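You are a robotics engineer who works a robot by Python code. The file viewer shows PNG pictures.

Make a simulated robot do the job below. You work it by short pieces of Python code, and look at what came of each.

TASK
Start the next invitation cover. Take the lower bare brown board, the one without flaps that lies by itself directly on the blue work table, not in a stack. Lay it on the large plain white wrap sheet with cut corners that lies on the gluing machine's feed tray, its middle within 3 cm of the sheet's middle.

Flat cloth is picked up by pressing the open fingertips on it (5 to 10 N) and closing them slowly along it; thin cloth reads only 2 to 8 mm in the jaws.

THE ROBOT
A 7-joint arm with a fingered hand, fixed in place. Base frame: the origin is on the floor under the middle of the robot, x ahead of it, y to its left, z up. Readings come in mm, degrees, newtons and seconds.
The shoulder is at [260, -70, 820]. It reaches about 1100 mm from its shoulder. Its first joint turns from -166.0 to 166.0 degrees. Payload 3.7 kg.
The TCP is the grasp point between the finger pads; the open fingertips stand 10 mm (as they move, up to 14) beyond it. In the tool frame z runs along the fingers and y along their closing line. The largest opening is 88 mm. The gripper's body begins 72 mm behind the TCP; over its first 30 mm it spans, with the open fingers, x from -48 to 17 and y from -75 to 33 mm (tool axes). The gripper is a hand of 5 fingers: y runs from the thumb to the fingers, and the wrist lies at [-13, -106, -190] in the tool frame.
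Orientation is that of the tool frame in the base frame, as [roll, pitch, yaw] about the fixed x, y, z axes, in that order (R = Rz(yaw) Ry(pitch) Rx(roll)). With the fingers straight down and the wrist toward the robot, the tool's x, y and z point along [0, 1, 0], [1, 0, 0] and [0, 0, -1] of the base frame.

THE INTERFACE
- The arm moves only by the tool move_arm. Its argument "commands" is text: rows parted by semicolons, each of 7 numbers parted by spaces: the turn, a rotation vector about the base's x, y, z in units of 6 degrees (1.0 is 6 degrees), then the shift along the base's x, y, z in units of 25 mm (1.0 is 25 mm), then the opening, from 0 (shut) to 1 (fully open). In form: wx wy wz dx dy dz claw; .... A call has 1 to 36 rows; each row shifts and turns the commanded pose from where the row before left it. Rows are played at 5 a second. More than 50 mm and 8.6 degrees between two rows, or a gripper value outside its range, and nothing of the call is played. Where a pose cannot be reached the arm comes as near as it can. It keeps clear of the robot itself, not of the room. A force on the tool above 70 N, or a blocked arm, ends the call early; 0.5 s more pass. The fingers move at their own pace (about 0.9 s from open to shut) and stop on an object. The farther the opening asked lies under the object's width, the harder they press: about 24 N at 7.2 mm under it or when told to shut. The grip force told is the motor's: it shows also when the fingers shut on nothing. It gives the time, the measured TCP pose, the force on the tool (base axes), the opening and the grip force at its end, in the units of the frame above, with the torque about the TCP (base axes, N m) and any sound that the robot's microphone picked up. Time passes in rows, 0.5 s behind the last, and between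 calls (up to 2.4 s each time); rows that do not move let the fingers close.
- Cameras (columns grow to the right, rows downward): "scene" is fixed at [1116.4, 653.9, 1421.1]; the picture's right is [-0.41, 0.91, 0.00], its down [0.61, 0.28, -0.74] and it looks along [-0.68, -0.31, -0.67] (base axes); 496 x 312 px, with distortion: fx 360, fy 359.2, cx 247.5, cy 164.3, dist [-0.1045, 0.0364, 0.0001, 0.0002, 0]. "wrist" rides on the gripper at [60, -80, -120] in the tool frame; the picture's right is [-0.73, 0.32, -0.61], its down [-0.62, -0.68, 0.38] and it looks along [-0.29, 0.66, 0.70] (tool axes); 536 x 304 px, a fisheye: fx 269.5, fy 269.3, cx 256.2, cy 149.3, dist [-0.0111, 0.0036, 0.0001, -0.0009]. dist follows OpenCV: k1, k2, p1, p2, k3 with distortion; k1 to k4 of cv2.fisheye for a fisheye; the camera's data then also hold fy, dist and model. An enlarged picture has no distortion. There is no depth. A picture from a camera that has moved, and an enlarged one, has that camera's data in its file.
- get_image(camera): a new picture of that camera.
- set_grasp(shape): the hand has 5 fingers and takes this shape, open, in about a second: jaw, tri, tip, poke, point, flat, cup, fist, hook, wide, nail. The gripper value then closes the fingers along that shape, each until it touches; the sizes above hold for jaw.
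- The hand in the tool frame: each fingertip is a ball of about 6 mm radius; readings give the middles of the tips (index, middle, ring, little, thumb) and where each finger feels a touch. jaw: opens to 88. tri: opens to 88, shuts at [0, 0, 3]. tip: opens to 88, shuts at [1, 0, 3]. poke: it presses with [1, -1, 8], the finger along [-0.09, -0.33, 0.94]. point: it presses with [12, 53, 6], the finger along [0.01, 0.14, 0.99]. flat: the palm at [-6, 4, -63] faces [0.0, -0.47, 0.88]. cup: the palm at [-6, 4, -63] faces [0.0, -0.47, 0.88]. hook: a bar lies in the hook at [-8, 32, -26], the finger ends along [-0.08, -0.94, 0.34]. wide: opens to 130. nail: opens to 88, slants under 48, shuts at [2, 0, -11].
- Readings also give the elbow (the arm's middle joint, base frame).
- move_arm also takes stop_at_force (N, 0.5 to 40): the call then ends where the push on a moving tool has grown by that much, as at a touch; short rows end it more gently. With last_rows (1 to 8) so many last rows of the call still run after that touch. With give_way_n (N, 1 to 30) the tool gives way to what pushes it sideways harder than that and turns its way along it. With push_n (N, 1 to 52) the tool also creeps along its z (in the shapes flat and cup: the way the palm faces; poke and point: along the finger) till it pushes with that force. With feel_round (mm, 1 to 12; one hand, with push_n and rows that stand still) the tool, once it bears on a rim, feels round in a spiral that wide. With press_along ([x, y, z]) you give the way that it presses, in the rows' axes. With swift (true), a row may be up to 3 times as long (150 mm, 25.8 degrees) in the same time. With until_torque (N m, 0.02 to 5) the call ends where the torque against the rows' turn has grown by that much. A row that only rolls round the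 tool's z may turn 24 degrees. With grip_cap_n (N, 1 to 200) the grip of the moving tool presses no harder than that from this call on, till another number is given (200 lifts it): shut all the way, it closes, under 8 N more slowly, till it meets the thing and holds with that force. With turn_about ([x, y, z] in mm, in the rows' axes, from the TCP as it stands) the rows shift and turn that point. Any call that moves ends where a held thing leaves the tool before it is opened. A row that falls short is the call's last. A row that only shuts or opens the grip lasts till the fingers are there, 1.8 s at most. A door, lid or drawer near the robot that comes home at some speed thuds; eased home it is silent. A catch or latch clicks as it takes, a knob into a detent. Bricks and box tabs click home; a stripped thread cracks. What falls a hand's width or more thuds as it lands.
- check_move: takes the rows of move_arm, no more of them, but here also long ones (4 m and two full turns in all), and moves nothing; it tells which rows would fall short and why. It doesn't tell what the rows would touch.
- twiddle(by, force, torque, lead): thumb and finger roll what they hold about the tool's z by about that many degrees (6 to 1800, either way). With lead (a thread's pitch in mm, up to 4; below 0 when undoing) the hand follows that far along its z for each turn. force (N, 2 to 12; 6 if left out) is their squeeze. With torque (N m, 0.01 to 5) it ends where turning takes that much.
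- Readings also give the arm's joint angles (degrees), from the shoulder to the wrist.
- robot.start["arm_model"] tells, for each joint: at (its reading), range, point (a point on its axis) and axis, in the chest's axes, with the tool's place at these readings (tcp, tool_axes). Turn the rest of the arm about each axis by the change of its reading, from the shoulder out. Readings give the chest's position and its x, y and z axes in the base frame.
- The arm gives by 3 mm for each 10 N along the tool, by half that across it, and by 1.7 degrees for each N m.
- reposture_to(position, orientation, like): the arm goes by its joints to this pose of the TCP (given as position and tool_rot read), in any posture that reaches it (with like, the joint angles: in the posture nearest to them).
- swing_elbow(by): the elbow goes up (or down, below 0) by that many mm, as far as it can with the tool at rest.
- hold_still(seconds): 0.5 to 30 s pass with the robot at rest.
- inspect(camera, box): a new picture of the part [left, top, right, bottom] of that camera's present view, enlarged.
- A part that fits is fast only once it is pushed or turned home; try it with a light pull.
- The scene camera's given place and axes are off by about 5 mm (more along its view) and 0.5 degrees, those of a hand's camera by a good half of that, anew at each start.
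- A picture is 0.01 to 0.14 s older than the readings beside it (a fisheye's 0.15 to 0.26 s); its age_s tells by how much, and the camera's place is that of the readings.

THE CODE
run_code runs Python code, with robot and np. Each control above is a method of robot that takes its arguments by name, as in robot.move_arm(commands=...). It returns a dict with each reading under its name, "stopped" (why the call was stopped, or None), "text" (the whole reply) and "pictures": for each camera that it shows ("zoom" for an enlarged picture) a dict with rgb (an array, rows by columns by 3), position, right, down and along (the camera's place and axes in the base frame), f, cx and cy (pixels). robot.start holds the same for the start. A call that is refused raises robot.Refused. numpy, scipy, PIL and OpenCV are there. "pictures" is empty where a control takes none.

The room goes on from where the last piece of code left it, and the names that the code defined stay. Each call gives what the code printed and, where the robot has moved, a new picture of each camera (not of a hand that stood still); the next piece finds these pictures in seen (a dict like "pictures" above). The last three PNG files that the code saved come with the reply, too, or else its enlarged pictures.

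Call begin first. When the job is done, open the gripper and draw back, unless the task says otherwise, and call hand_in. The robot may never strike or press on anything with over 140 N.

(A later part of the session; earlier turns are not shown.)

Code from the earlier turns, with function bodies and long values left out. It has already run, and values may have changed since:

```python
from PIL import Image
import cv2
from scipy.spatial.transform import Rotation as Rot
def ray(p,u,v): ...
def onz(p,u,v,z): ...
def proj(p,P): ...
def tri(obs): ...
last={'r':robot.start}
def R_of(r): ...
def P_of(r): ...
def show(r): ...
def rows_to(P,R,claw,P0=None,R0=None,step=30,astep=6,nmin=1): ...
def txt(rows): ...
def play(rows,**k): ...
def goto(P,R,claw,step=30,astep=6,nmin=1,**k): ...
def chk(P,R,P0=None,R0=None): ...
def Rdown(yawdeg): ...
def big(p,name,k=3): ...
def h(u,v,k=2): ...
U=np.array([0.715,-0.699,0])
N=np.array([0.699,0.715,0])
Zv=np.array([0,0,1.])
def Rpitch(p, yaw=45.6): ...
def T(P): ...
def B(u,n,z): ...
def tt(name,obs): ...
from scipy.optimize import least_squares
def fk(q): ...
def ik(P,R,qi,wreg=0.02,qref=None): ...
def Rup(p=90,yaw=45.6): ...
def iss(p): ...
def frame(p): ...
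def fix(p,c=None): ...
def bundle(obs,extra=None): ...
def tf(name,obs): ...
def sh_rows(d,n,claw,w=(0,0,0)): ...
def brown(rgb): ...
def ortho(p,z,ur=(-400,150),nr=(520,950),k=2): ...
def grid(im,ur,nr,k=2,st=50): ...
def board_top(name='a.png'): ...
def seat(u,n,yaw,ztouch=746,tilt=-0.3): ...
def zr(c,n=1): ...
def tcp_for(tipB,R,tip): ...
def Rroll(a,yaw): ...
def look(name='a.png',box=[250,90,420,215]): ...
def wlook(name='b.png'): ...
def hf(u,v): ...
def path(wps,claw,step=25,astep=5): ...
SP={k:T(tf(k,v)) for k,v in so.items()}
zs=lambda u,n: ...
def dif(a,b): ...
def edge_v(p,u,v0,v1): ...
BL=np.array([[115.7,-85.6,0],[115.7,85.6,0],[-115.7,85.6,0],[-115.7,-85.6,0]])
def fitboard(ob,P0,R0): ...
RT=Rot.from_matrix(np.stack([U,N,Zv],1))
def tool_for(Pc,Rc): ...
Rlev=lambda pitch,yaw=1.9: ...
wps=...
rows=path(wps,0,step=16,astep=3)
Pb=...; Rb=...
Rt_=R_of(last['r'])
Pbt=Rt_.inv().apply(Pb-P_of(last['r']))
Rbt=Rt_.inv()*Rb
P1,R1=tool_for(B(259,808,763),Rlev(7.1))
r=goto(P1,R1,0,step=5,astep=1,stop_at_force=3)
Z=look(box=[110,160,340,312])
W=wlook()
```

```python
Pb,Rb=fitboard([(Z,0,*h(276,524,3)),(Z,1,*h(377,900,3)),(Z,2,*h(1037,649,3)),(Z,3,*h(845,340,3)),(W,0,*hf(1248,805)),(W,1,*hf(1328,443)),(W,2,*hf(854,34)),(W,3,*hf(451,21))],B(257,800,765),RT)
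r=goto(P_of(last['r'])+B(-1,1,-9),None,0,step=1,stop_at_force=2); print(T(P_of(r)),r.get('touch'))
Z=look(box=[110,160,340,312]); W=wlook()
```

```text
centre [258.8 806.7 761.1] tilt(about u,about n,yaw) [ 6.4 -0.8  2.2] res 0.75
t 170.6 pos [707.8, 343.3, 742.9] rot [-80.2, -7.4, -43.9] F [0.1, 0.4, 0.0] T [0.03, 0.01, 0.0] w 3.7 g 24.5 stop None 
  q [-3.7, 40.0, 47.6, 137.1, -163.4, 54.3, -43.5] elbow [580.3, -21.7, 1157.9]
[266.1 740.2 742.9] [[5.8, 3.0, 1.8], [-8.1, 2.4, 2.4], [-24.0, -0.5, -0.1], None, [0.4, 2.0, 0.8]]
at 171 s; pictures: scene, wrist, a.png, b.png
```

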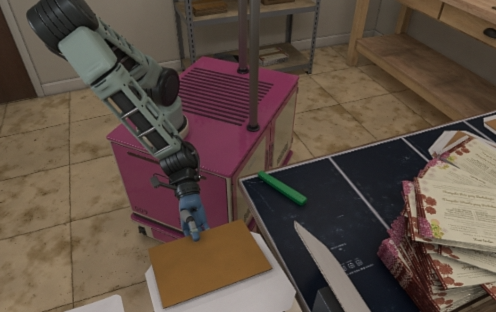

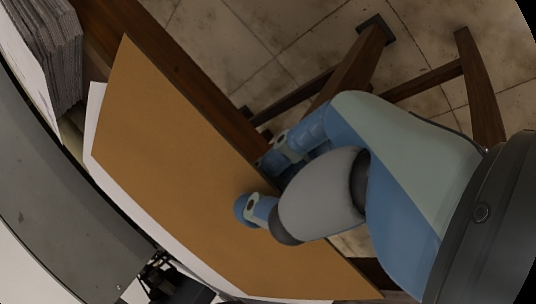

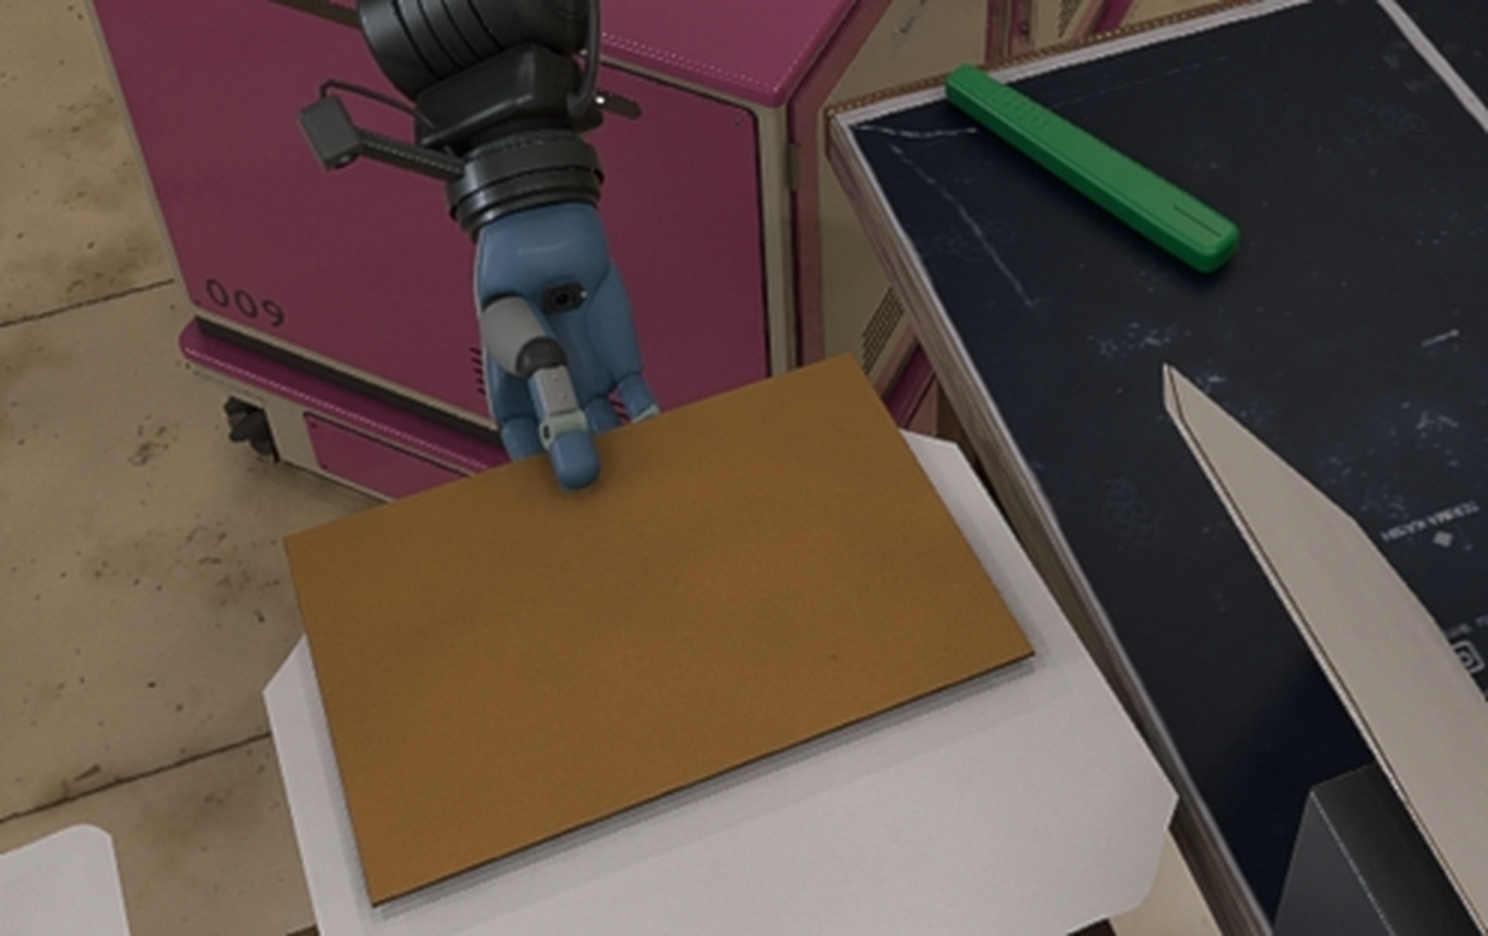

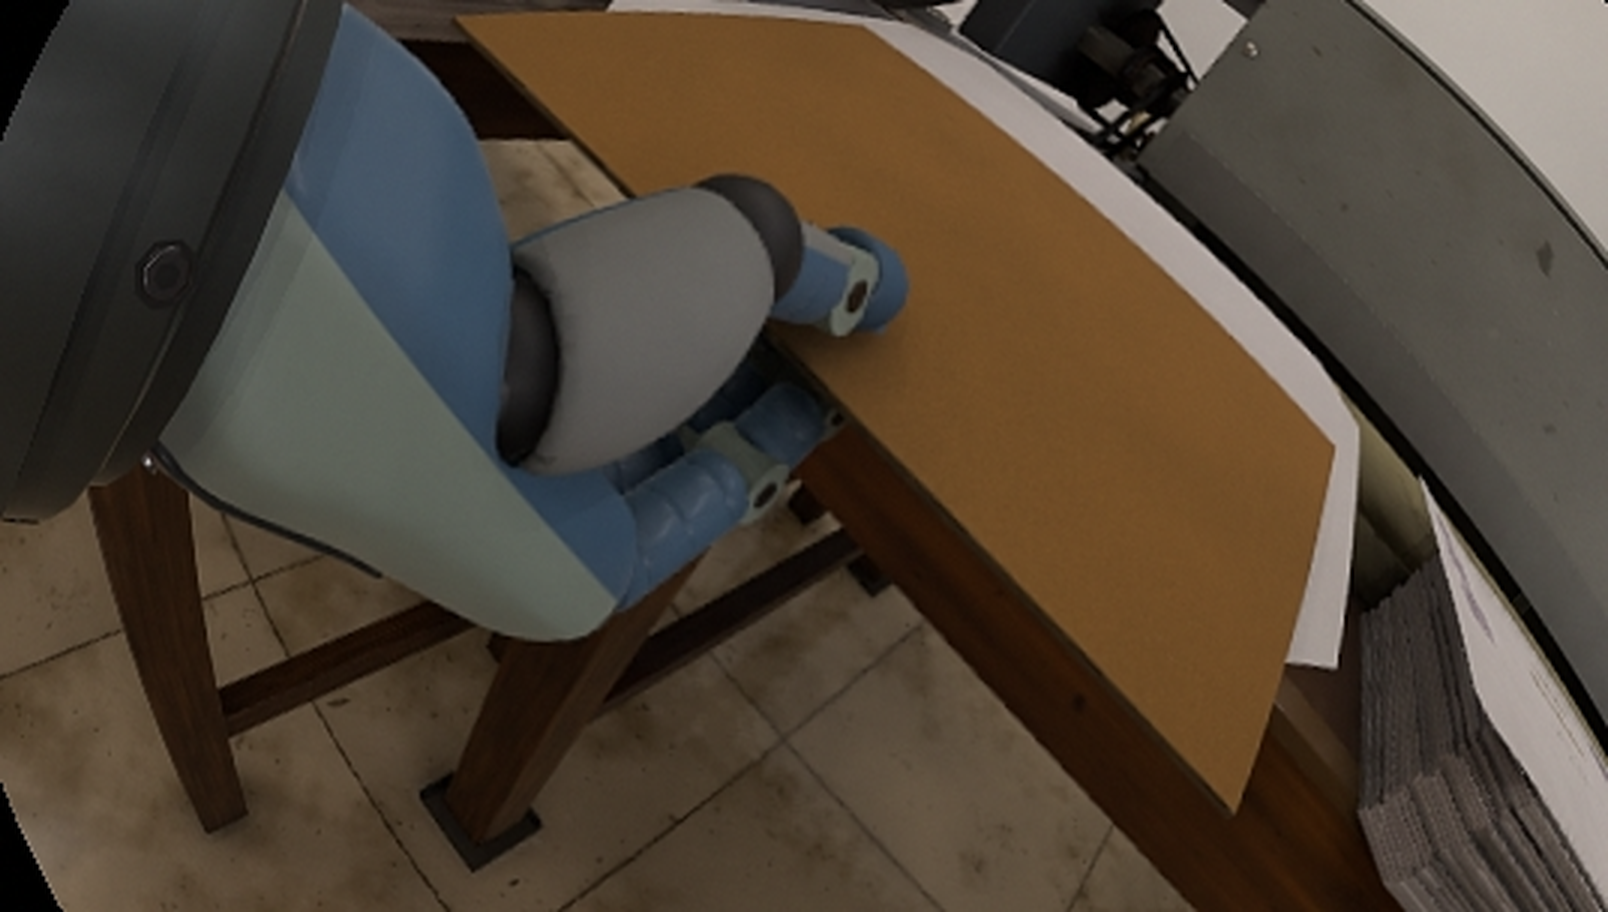

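```python
r=play([[0,0,0,0,0,0,c] for c in (0.04,0.08,0.13,0.2,0.28,0.35,0.35)]); print(r.get('touch'))
def sheet_top(name='a.png',extra=None):
    Zs=robot.inspect(camera='scene',box=[125,195,320,312])['pictures']['zoom']
    ur=(80,450);nr=(680,1030); im=ortho(Zs,lambda u,n:zs(u,n)+1.0,ur,nr)
    m=cv2.morphologyEx(brown(im),cv2.MORPH_OPEN,np.ones((7,7)))
    n,lab,st,_=cv2.connectedComponentsWithStats(m); i=1+np.argmax(st[1:,4])
    ys,xs=np.nonzero(lab==i); pts_=np.stack([ur[0]+xs/2,nr[1]-ys/2],1).astype(np.float32)
    rect=cv2.minAreaRect(pts_); bx=cv2.boxPoints(rect); print('rect',np.round(rect[0],1),np.round(rect[1],1),round(rect[2],1),np.round(bx).tolist())
    g=grid(im,ur,nr)
    for P in SP.values(): cv2.circle(g,(int((P[0]-ur[0])*2),int((nr[1]-P[1])*2)),4,(255,0,0),1)
    Image.fromarray(g).save(name); return Zs
Zs0=sheet_top('c.png')
r=robot.hold_still(seconds=2); last['r']=r
Zs1=sheet_top(); W=wlook()
```

```text
t 173.0 pos [707.7, 342.9, 740.6] rot [-80.1, -7.5, -43.9] F [0.9, -0.3, -0.8] T [-0.01, 0.0, 0.0] w 29.4 g 0.0 stop None 
  q [-3.8, 40.1, 47.5, 137.1, -163.4, 54.4, -43.5] elbow [580.3, -21.7, 1157.9]
None
rect [259.2 805.1] [230.6 168.8] 0.9 [[143.0, 888.0], [145.0, 719.0], [376.0, 723.0], [373.0, 891.0]]
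rect [259.2 805. ] [230.7 168.8] 0.9 [[143.0, 888.0], [145.0, 719.0], [376.0, 723.0], [373.0, 891.0]]
at 175 s; pictures: scene, wrist, c.png, a.png, b.png
```

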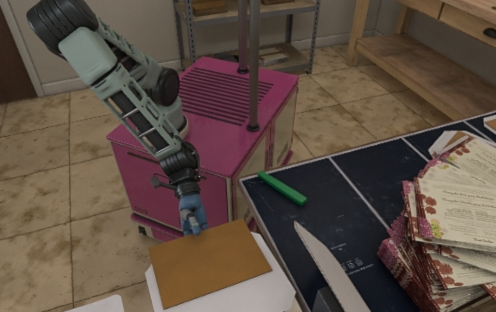

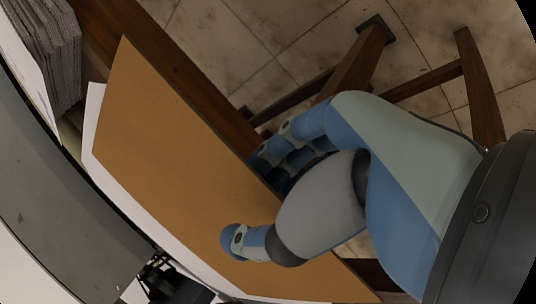

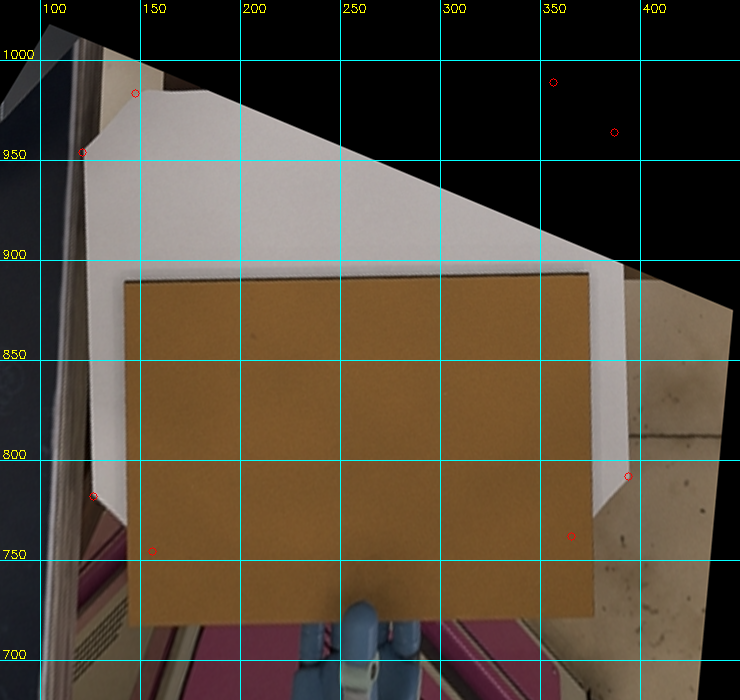

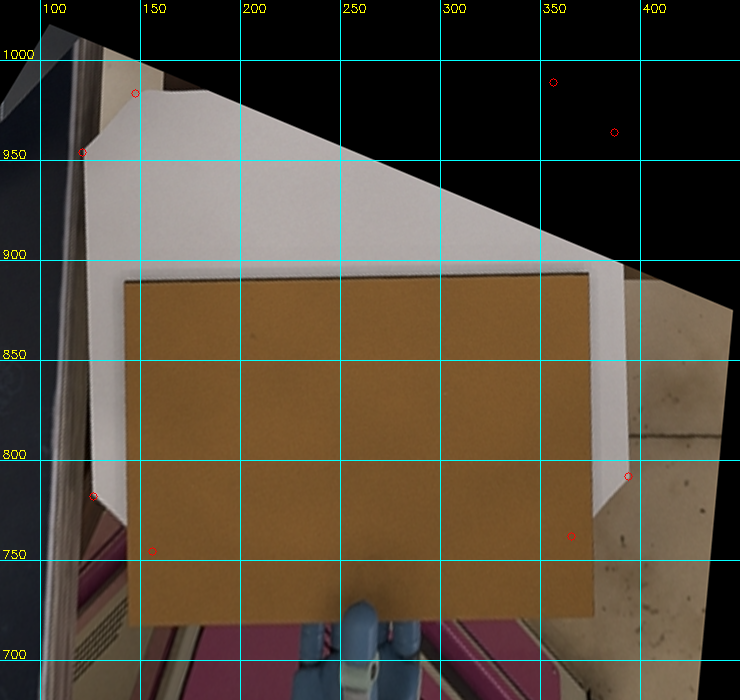

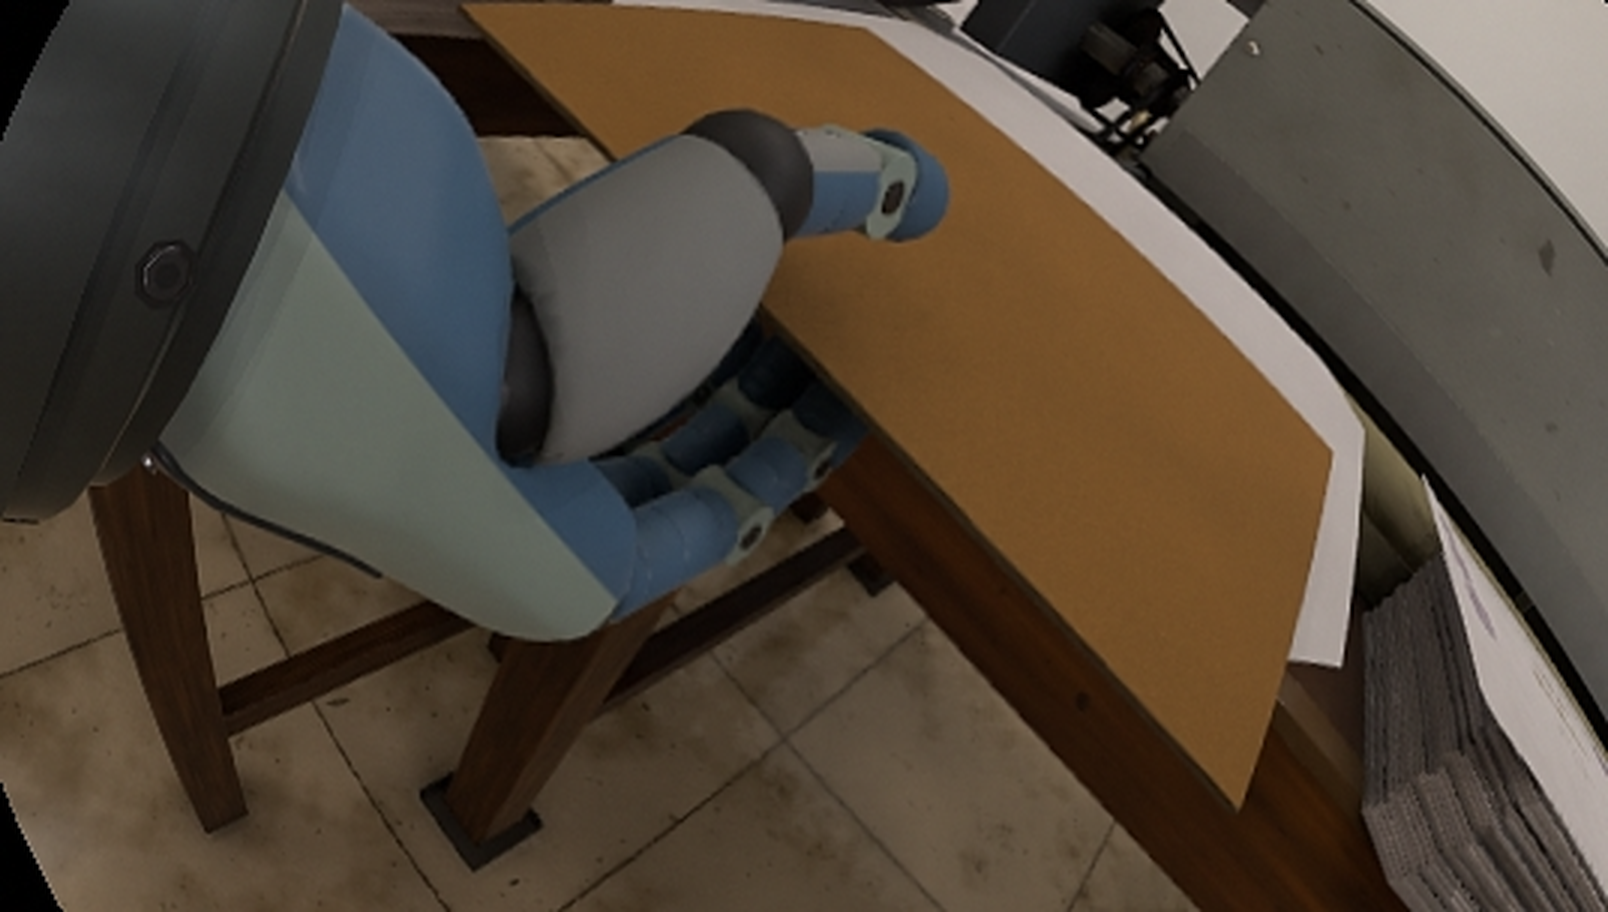

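```python
zb=lambda n: 757.7+0.125*(n-872)
Rp_=Rup(97.1,47)
r=goto(B(265,703,zb(703)),None,0.35,step=5)
r=goto(B(263,703,zb(703)),Rp_,0.35,astep=2)
r=play([[0,0,0,0,0,0,c] for c in (0.2,0.1,0.0,0.0)]); print(T(P_of(r)),r['fingertips'])
r=goto(B(262.3,730,zb(730)),Rp_,0,step=2,stop_at_force=3); print(T(P_of(r)),r.get('touch'))
Zs1=sheet_top(); W=wlook()
```

```text
t 177.0 pos [681.2, 317.7, 738.3] rot [-80.2, -7.5, -43.8] F [-1.1, -0.3, 0.0] T [0.0, 0.02, 0.0] w 29.4 g 0.1 stop None 
  q [-0.4, 40.9, 50.8, 142.4, -163.7, 59.0, -44.5] elbow [584.8, -34.8, 1150.8]
t 178.2 pos [680.0, 318.5, 736.3] rot [-82.6, 0.3, -43.0] F [1.2, 0.7, 0.2] T [0.02, -0.01, 0.0] w 29.4 g 0.2 stop None 
  q [5.5, 42.7, 56.4, 142.0, -164.1, 52.7, -42.1] elbow [595.9, -66.4, 1148.2]
t 180.5 pos [679.9, 318.7, 736.3] rot [-82.6, 0.2, -43.0] F [-0.6, -0.9, -0.4] T [0.0, 0.03, -0.04] w 0.0 g 23.6 stop None 
  q [5.5, 42.7, 56.4, 142.0, -164.2, 52.7, -42.1] elbow [595.9, -66.4, 1148.2]
[263.4 703.1 736.3] [[4.8, 2.3, 2.9], [-10.4, 2.8, 3.2], [-23.1, 1.6, -0.1], [-36.8, 4.2, -9.8], [-1.2, 2.3, 0.3]]
t 183.7 pos [697.5, 339.5, 739.4] rot [-82.9, -0.2, -43.0] F [0.6, -0.5, 0.0] T [0.0, 0.02, -0.02] w 0.0 g 24.1 stop None 
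  q [3.6, 42.8, 55.5, 138.0, -162.4, 49.9, -43.6] elbow [594.9, -57.7, 1144.9]
[261.4 730.3 739.4] None
rect [257.6 823.2] [230.5 169.5] 1.5 [[140.0, 905.0], [145.0, 736.0], [375.0, 741.0], [371.0, 911.0]]
at 184 s; pictures: scene, wrist, a.png, b.png
```

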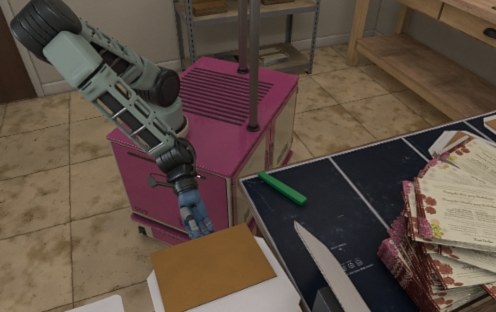

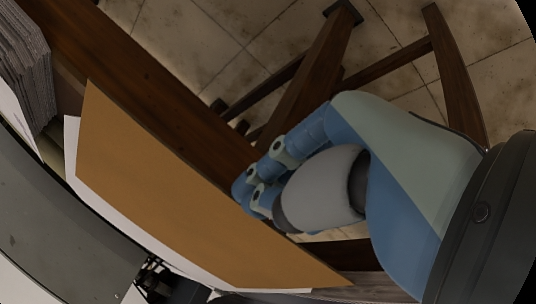

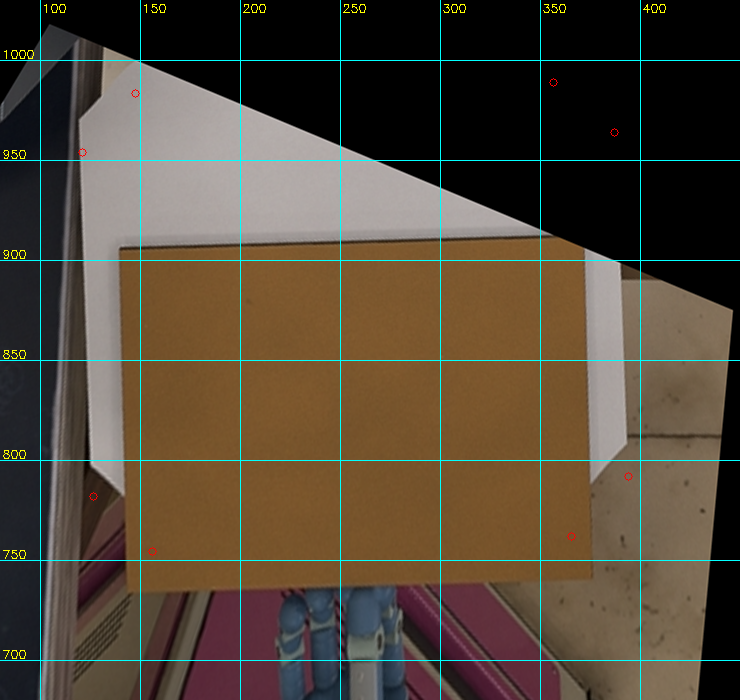

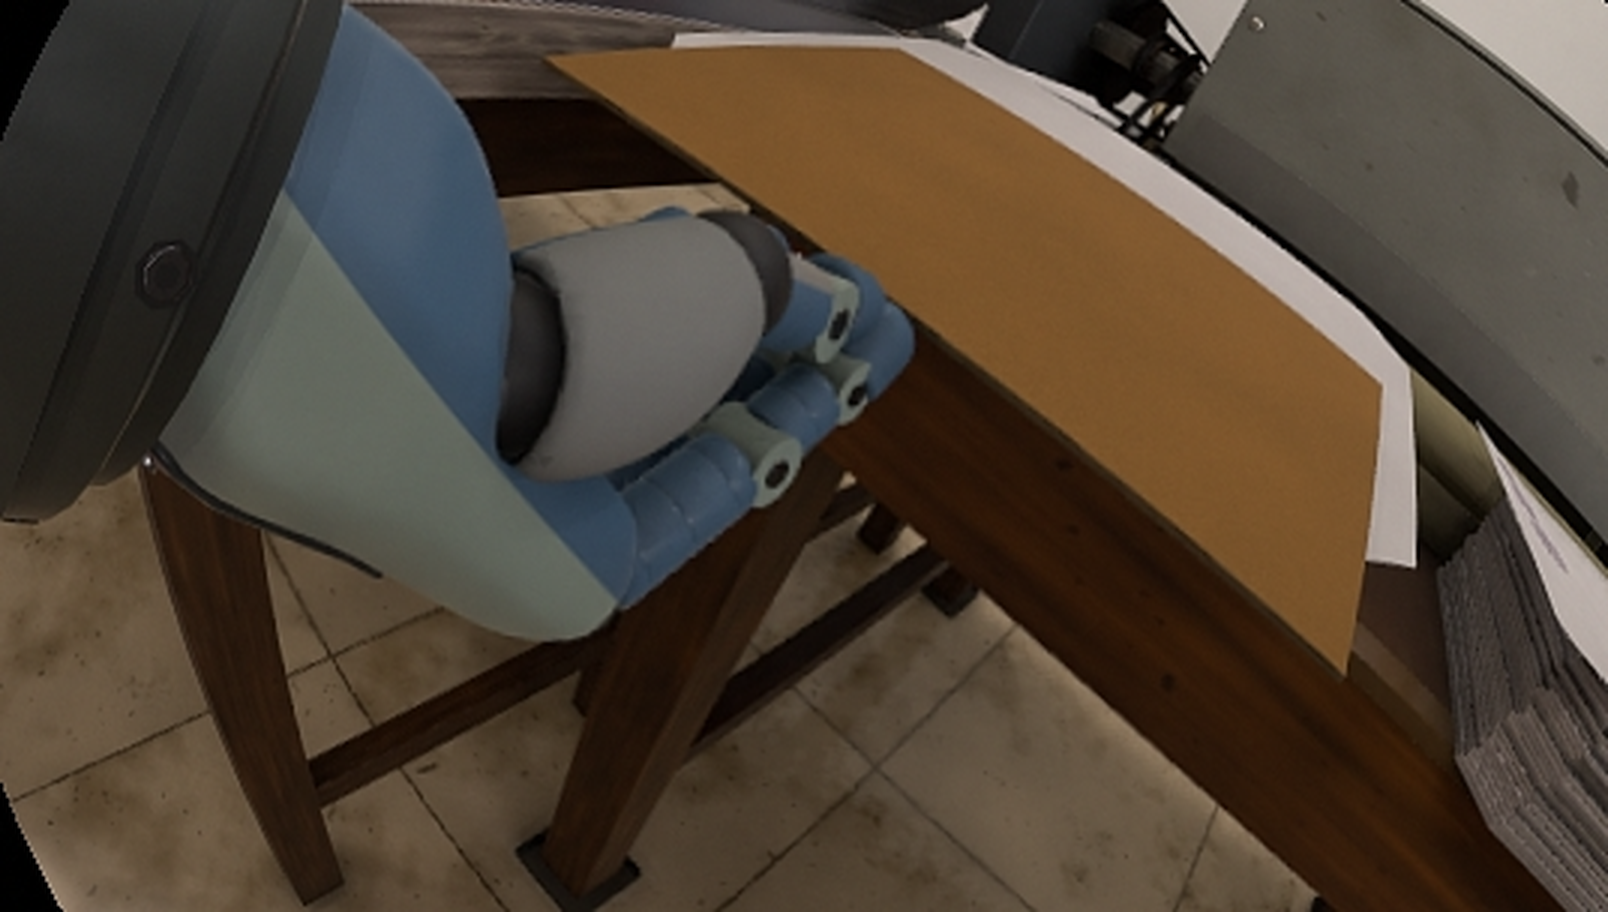

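```python
r=goto(B(262,708,737),None,0,step=5)
r=goto(B(262,708,800),Rup(90,46),0.3,step=12)
r=goto(B(256,700,1000),Rup(90,46),0.6,step=25)
Pq=B(256,740,1010); Rq=Rdown(47)
q,e=ik(Pq,Rq,[-20,0,15,105,0,40,0]); print(q,e)
q2,e=ik(B(257,895,760),Rpitch(7,47),q); print(q2,e)
r=robot.reposture_to(position=Pq.tolist(),orientation=Rq.as_euler('xyz',degrees=True).tolist(),like=q.tolist()); last['r']=r; show(r)
r=robot.set_grasp(shape='wide'); last['r']=r
```

```text
t 185.0 pos [681.8, 322.8, 737.5] rot [-82.9, -0.2, -42.8] F [0.1, -0.1, 0.2] T [0.0, 0.01, -0.04] w 0.0 g 24.4 stop None 
  q [4.9, 42.3, 56.0, 141.3, -163.5, 52.0, -42.5] elbow [593.1, -63.9, 1148.1]
t 186.6 pos [682.0, 321.8, 800.1] rot [-90.1, 0.0, -44.2] F [0.2, 0.6, 0.8] T [-0.01, 0.0, -0.01] w 26.9 g 0.0 stop None 
  q [7.9, 26.6, 59.6, 138.1, -149.0, 32.1, -43.8] elbow [488.8, -64.8, 1227.6]
t 189.7 pos [672.6, 322.6, 1000.7] rot [-90.1, 0.0, -43.8] F [0.0, 0.3, -0.1] T [0.02, -0.01, 0.0] w 52.5 g 0.1 stop None 
  q [50.4, 21.6, 109.6, 126.1, -80.2, 23.7, -109.2] elbow [392.7, -168.3, 1258.3]
[-23.9   6.9  19.5 100.    0.7  36.5  -4.9] 0.0010316162777487929
[-37.2  34.8   7.1  97.1  -1.8   4.4  -3.9] 0.006312162553287855
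t 193.5 pos [701.1, 350.1, 1008.4] rot [-179.7, -0.2, 137.0] F [-0.6, -0.8, 0.1] T [-0.01, 0.02, -0.01] w 52.5 g 0.1 stop None 
  q [-24.2, 7.1, 19.2, 99.8, 0.8, 36.8, -4.9] elbow [340.7, -18.7, 1277.1]
at 194 s; pictures: scene, wrist
```

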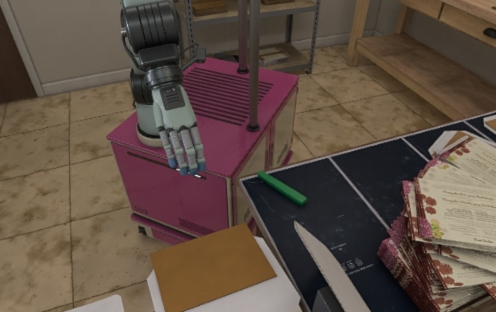

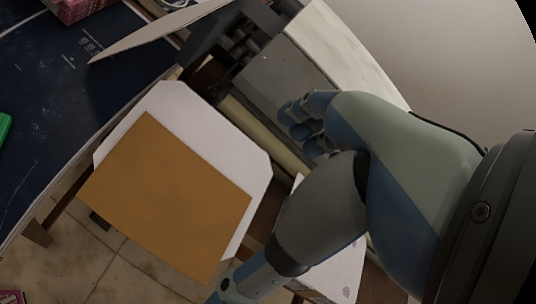

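```python
def wrist_top(name='a.png',box=None):
    Wp=robot.get_image(camera='wrist')['pictures']['wrist']
    ur=(80,450);nr=(680,1060)
    if box:
        Zp=robot.inspect(camera='wrist',box=box)['pictures']['zoom']; Zp['Rc']=frame(Wp)
    else: Zp=Wp
    im=ortho(Zp,lambda u,n:zs(u,n)+0.5,ur,nr); g=grid(im,ur,nr)
    for P in SP.values(): cv2.circle(g,(int((P[0]-ur[0])*2),int((nr[1]-P[1])*2)),4,(255,0,0),1)
    Image.fromarray(g).save(name); return im
im=wrist_top('a.png',[60,65,290,295])
Rw=Rpitch(7.1,47.4)
nrm=B(0,-np.sin(np.radians(7.1)),np.cos(np.radians(7.1))); slope=B(0,np.cos(np.radians(7.1)),np.sin(np.radians(7.1)))
def onsheet(u,n,hh=0): return B(u,n,756.7+0.125*(n-872))+nrm*hh
print(robot.check_move(commands=txt(path([(onsheet(255,900,120),Rw),(onsheet(255,905,-6),Rw)],1)))['text'])
r=goto(onsheet(255,900,120),Rw,1,step=20)
r=goto(onsheet(255,905,15),Rw,1,step=12); print(r['fingertips'])
Z=look('c.png',box=[110,160,340,312])
```

```text
every row is in reach
fingertips at the last pose, as now bent (base frame): [[857.0, 523.0, 778.0], [867.0, 513.0, 776.0], [877.0, 504.0, 779.0], [881.0, 488.0, 793.0], [768.0, 416.0, 760.0]]
t 197.6 pos [800.7, 455.1, 880.1] rot [173.0, 0.0, 137.2] F [0.2, -0.1, 1.1] T [0.01, -0.01, 0.01] w 130.0 g 0.0 stop None 
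  q [-32.7, 26.6, 13.6, 92.7, -9.2, 17.4, 2.8] elbow [460.7, 70.5, 1218.6]
t 199.8 pos [813.6, 466.4, 775.7] rot [172.8, 0.1, 137.7] F [0.1, -0.2, 0.1] T [0.02, -0.02, -0.04] w 130.0 g 0.0 stop None 
  q [-35.6, 34.4, 9.7, 95.3, -10.8, 6.5, 3.9] elbow [501.5, 108.3, 1181.7]
[[4.5, 69.8, -12.8], [-8.6, 71.2, -11.4], [-22.7, 71.5, -13.7], [-38.4, 65.0, -31.1], [0.0, -71.8, -13.2]]
at 200 s; pictures: scene, wrist, a.png, c.png
```

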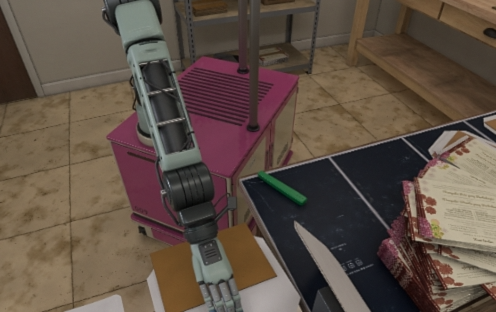

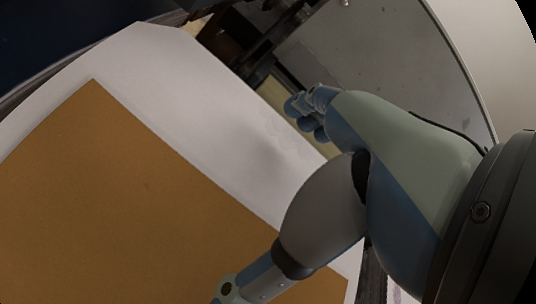

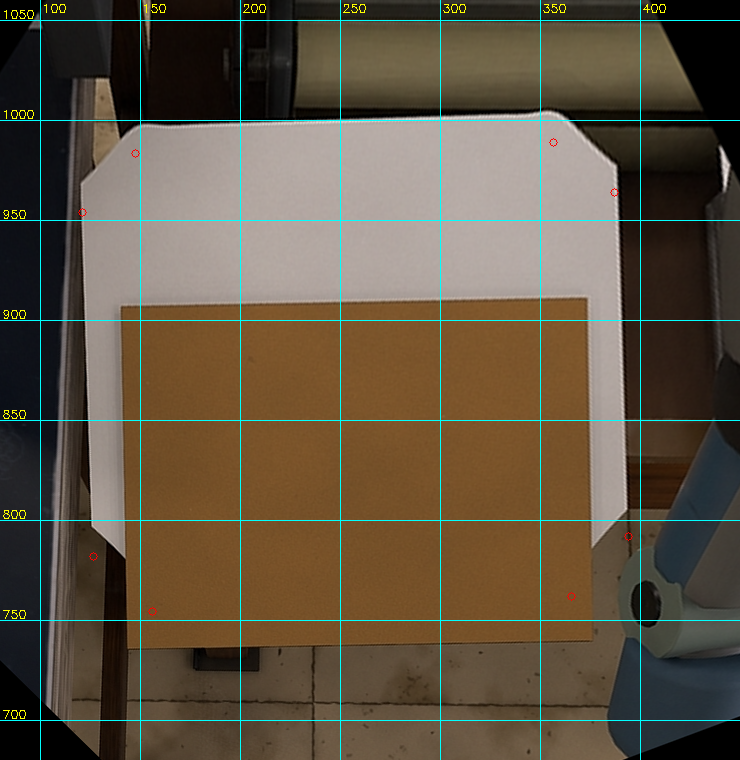

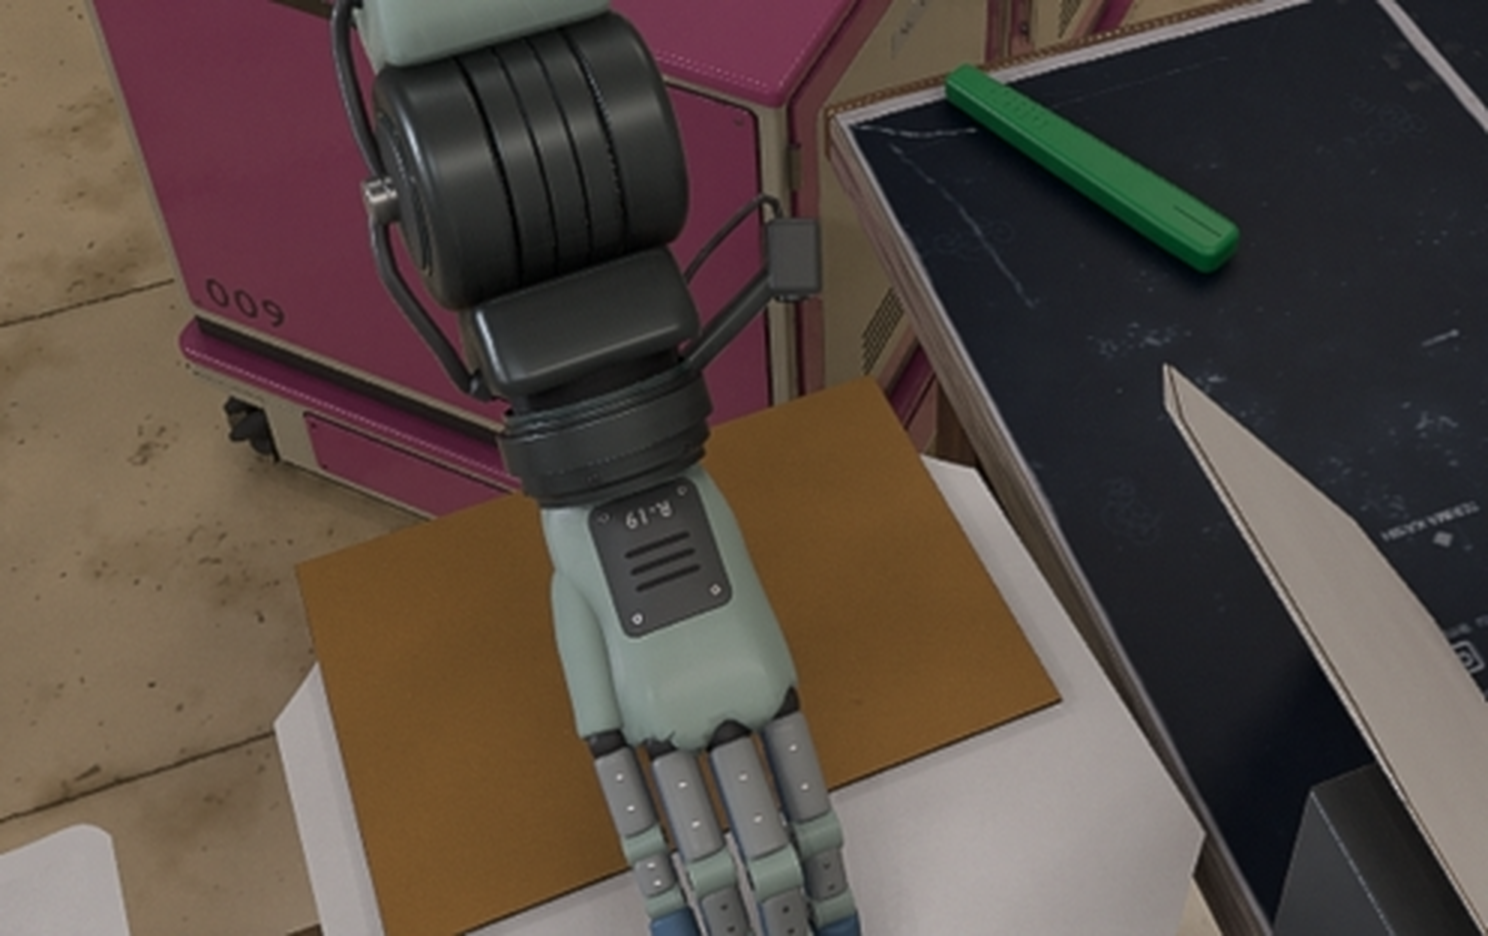

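```python
r=goto(onsheet(255,903,28),Rw,1,step=12)
tipsT={}
for c in (1,0.9,0.8,0.7,0.6,0.5,0.4):
    r=robot.move_arm(commands=txt(zr(c,2))); last['r']=r; tipsT[c]=np.array(r['fingertips']); print(c,r['width'],r['fingertips'])
    if c in(0.8,0.6): wp=robot.get_image(camera='wrist')['pictures']['wrist']; big(wp,'a.png' if c==.8 else 'b.png',2)
r=play(zr(1,2)); print(r['fingertips'])
```

```text
t 200.7 pos [810.6, 465.8, 789.1] rot [172.5, -0.2, 137.2] F [0.3, 0.4, -0.8] T [0.02, 0.0, 0.03] w 130.0 g 0.0 stop None 
  q [-35.3, 33.3, 10.1, 95.4, -10.3, 7.3, 4.1] elbow [491.7, 104.9, 1189.7]
1 130.0 [[4.5, 69.8, -12.8], [-8.6, 71.2, -11.4], [-22.7, 71.5, -13.7], [-38.4, 65.0, -31.1], [0.0, -71.8, -13.2]]
0.9 116.7 [[4.9, 63.7, -6.8], [-8.9, 64.8, -5.3], [-23.4, 65.0, -9.4], [-37.4, 60.7, -26.8], [0.3, -65.4, -6.9]]
0.8 103.2 [[5.6, 56.9, -2.1], [-9.2, 57.9, -0.7], [-22.6, 58.6, -4.3], [-35.7, 56.2, -21.9], [-0.1, -57.9, -3.0]]
0.7 90.0 [[5.1, 50.7, 2.1], [-9.6, 50.6, 3.0], [-23.4, 51.8, -0.5], [-36.5, 49.9, -16.9], [0.0, -51.3, 0.4]]
0.6 78.8 [[5.5, 44.7, 4.1], [-9.1, 45.3, 3.1], [-23.4, 45.8, 0.7], [-35.9, 44.9, -14.5], [-0.1, -43.3, 3.6]]
0.5 66.2 [[5.6, 39.2, 2.8], [-9.3, 38.4, 3.2], [-23.3, 39.0, -1.0], [-35.7, 39.7, -11.4], [0.4, -38.6, 3.2]]
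0.4 51.8 [[4.6, 31.1, 3.1], [-8.6, 31.3, 2.9], [-22.5, 33.3, -0.5], [-35.6, 34.4, -10.2], [0.0, -31.5, 2.9]]
t 209.2 pos [810.6, 465.8, 789.0] rot [172.5, -0.2, 137.2] F [-0.2, 0.9, -0.8] T [0.02, -0.01, 0.0] w 129.6 g 0.0 stop None 
  q [-35.2, 33.3, 10.1, 95.4, -10.3, 7.3, 4.1] elbow [491.7, 104.9, 1189.7]
[[5.4, 70.2, -11.7], [-8.8, 71.1, -11.3], [-23.1, 71.5, -14.2], [-38.5, 66.2, -32.3], [0.3, -70.2, -13.3]]
at 209 s; pictures: scene, wrist, a.png, b.png
```

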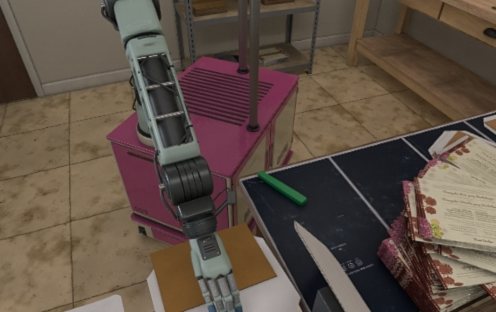

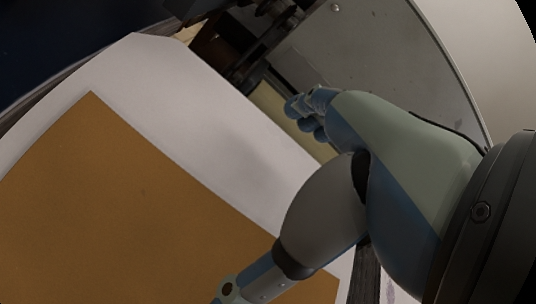

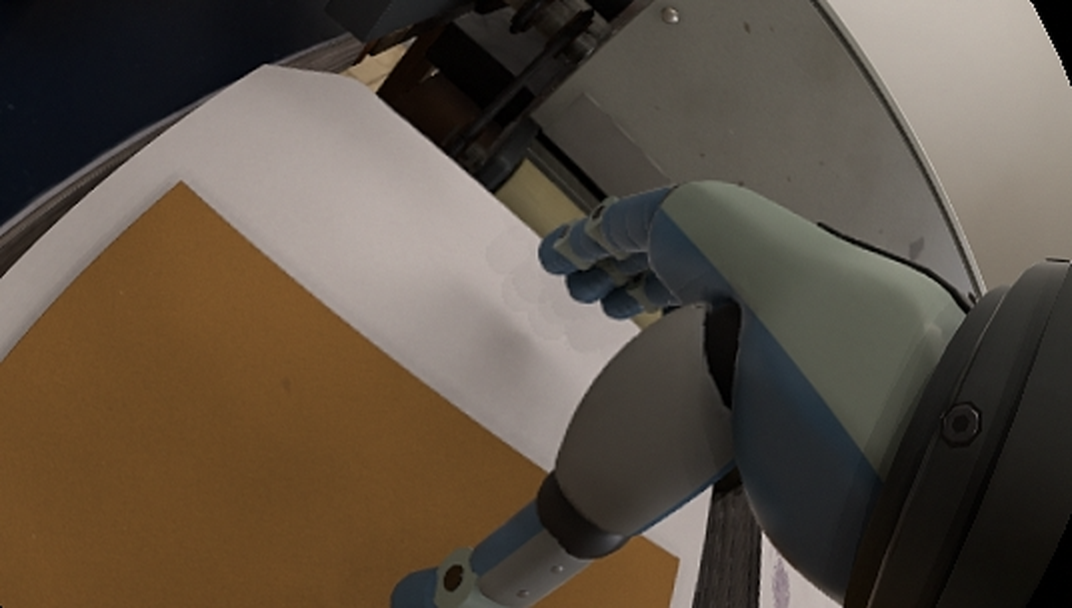

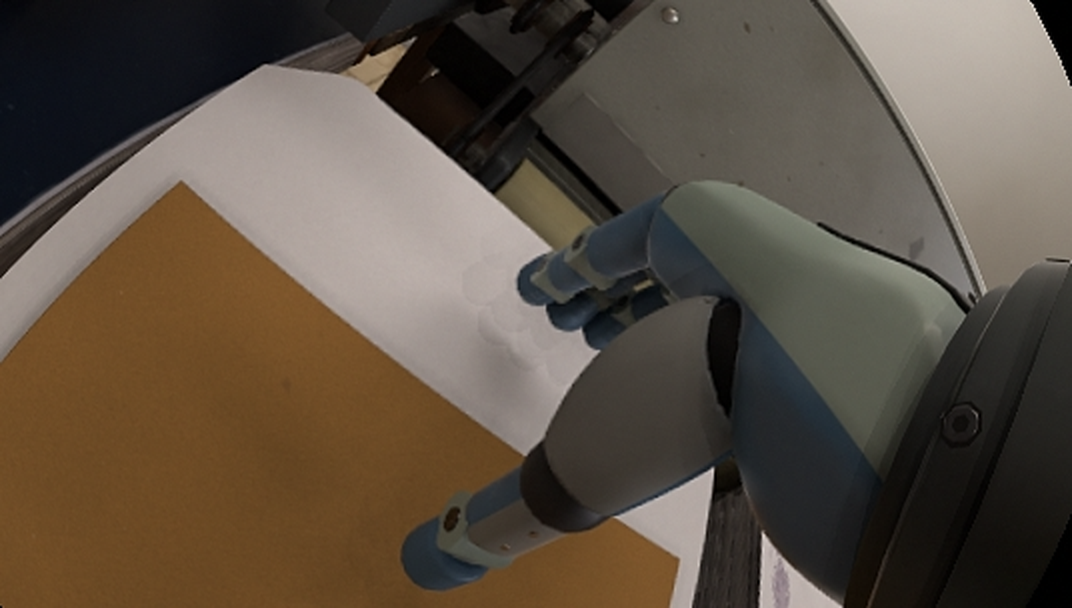

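```python
Rw=Rpitch(7.3,47.4)
r=goto(onsheet(255,900,3),Rw,1,step=6)
r=goto(onsheet(255,900,-11),Rw,1,step=1.2,stop_at_force=2.5); print(T(P_of(r)),r.get('touch'))
r=play(zr(1,6),push_n=5); print(T(P_of(r)),r.get('touch'),r['mean force'])
tq=np.array(r['ft_torque'])@U; print('finger minus thumb load',tq/0.071)
im=wrist_top('a.png')
```

```text
t 210.5 pos [810.4, 466.2, 764.0] rot [173.0, -0.1, 137.5] F [1.0, 0.4, 0.1] T [0.02, 0.0, -0.03] w 129.6 g 0.0 stop None 
  q [-35.9, 35.0, 9.2, 96.2, -10.7, 5.2, 4.0] elbow [502.6, 111.3, 1179.3]
t 213.0 pos [811.6, 465.4, 755.3] rot [173.1, -0.1, 137.5] F [-0.1, 0.9, 0.3] T [-0.05, 0.04, 0.04] w 129.7 g 0.1 stop stopped in row 10: the force on the tool changed by as much as was asked; the commanded pose now lies on the row's line, as far along as the tool got 
  q [-36.0, 35.6, 9.0, 96.3, -10.7, 4.5, 4.0] elbow [504.1, 115.5, 1174.7]
[255.  900.1 755.3] [None, None, None, None, [0.3, -71.0, -8.1]]
t 214.4 pos [812.2, 465.6, 754.3] rot [173.4, 0.1, 137.5] F [-0.5, 0.0, 3.7] T [-0.14, 0.18, 0.0] w 129.7 g 0.0 stop None 
  q [-36.0, 35.8, 9.0, 96.1, -10.7, 5.0, 4.0] elbow [503.3, 113.6, 1174.0]
[255.3 900.6 754.3] [None, None, None, None, [-0.3, -70.6, -8.7]] [-0.22, -0.45, 3.58]
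finger minus thumb load -3.1819718309859155
at 215 s; pictures: scene, wrist, a.png
```

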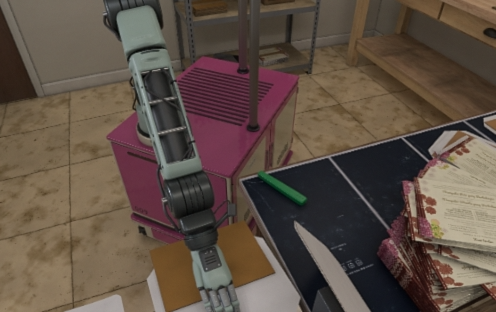

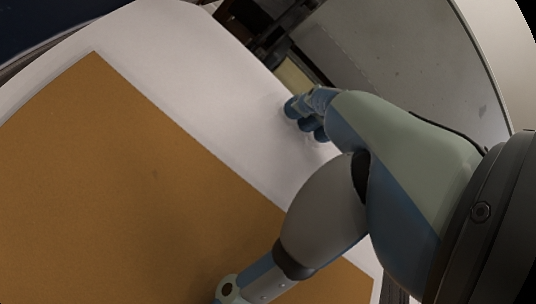

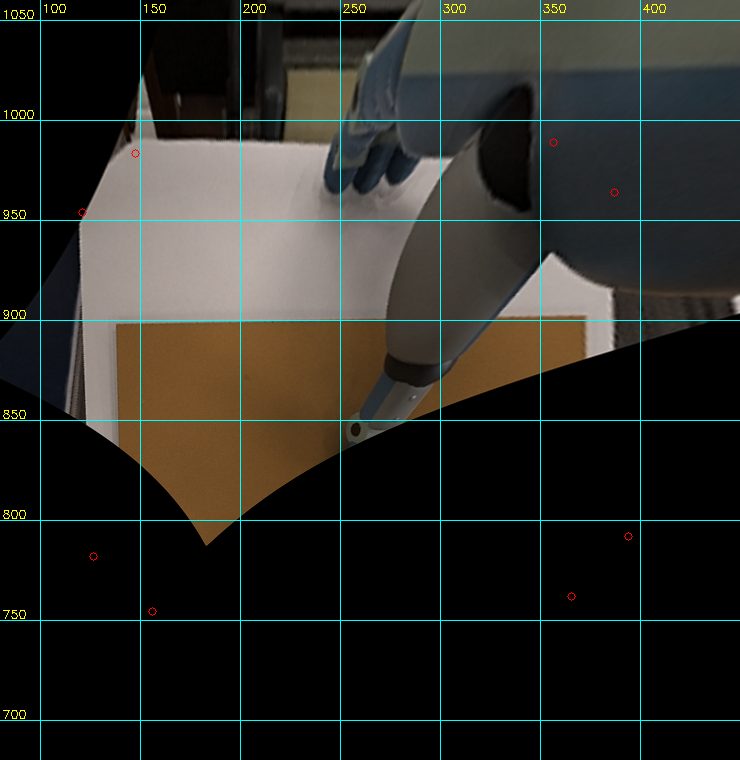

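```python
Zs2=sheet_top()
```

```text
rect [182.5 792.7] [ 89.9 169.6] 1.6 [[135.0, 876.0], [140.0, 707.0], [230.0, 709.0], [225.0, 879.0]]
at 218 s; pictures: a.png
```

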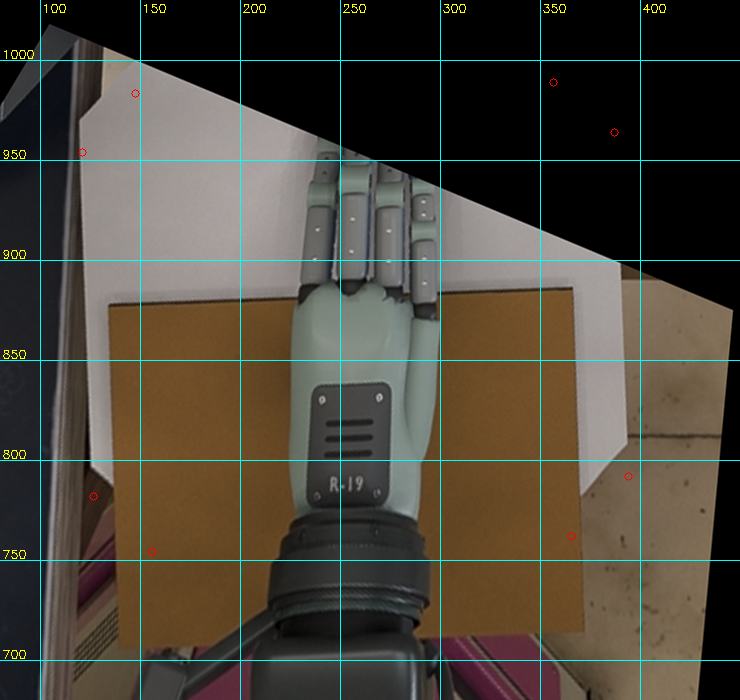

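```python
hist=[]
def meas(tag=''):
    rr=robot.inspect(camera='scene',box=[125,195,320,312]); Zs=rr['pictures']['zoom']
    ur=(80,450);nr=(660,1030); im=ortho(Zs,lambda u,n:zs(u,n)+1.0,ur,nr,k=1)
    m=cv2.morphologyEx(brown(im),cv2.MORPH_OPEN,np.ones((5,5)))
    out=[]
    for u in (160,345):
        col=np.nonzero(m[:,u-ur[0]])[0]; out.append((nr[1]-col.min(),nr[1]-col.max()) if len(col) else (0,0))
    row=np.nonzero(m[nr[1]-int(out[0][0])+30])[0]
    hsv=cv2.cvtColor(im,cv2.COLOR_RGB2HSV); wh=(hsv[...,1]<45)&(hsv[...,2]>120); col=np.nonzero(wh[:,130-ur[0]])[0]
    print(tag,'t',rr.get('time'),'far/near L',out[0],'R',out[1],'u',ur[0]+row.min(),ur[0]+row.max(),'sheet@u130',nr[1]-col.min(),nr[1]-col.max())
    hist.append(im); return (out[0][1]+out[1][1])/2+85
cs=np.array([1,.9,.8,.7,.6,.5]); ty=np.array([71.2,65,57.9,51,44.5,38.5]); tz=np.array([-12.3,-6.1,-1.9,1.7,3.3,3.2])
def stroke(c0,c1,n,keep=1.0,ff=0.85):
    rows=[];cc=np.linspace(c0,c1,n+1)
    for a,b in zip(cc[:-1],cc[1:]):
        dy=np.interp(-a,-cs,ty)-np.interp(-b,-cs,ty); dz=np.interp(-b,-cs,tz)-np.interp(-a,-cs,tz)
        d=slope*dy*keep+nrm*dz*ff; rows.append([0,0,0]+list(d/25)+[b])
    return rows
cn=meas('before')
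rot=sh_rows(-nrm*1.2,2,1,w=-U*1.0)
r=play(rot+zr(1,1)+stroke(1,0.73,9)+zr(0.73,2),push_n=6); print(T(P_of(r)),r.get('touch'),r['mean force'],np.array(r['ft_torque'])@U/0.055)
cn=meas('after')
if cn>=805:
    r=goto(P_of(r)+nrm*15,None,0.73,step=5); cn=meas('lifted')
else:
    r=play(sh_rows(slope*25,6,0.73),push_n=4); cn=meas('dragged')
    if cn>=800: r=goto(P_of(r)+nrm*15,None,0.73,step=5); cn=meas('lifted')
Zs2=sheet_top()
```

```text
before t None far/near L (np.int64(872), np.int64(707)) R (np.int64(880), np.int64(713)) u 154 365 sheet@u130 980 793
t 221.4 pos [816.9, 469.9, 773.4] rot [173.8, 0.1, 137.5] F [0.0, 0.6, 8.8] T [0.22, -0.11, 0.0] w 38.5 g 24.3 stop stopped in row 8: the force on the tool passed its limit at 103 N (the readings are from after the stop); the commanded pose is now the measured one 
  q [-35.6, 35.3, 9.7, 93.8, -10.6, 8.2, 3.7] elbow [500.9, 112.8, 1178.0]
Traceback (most recent call last):
  File "code59", line 23, in <module>
    r=play(rot+zr(1,1)+stroke(1,0.73,9)+zr(0.73,2),push_n=6); print(T(P_of(r)),r.get('touch'),r['mean force'],np.array(r['ft_torque'])@U/0.055)
                                                                                              ~^^^^^^^^^^^^^^
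KeyError: 'mean force'
at 222 s; hardest force stop 103 N; pictures: scene, wrist, 228_zoom.png
```

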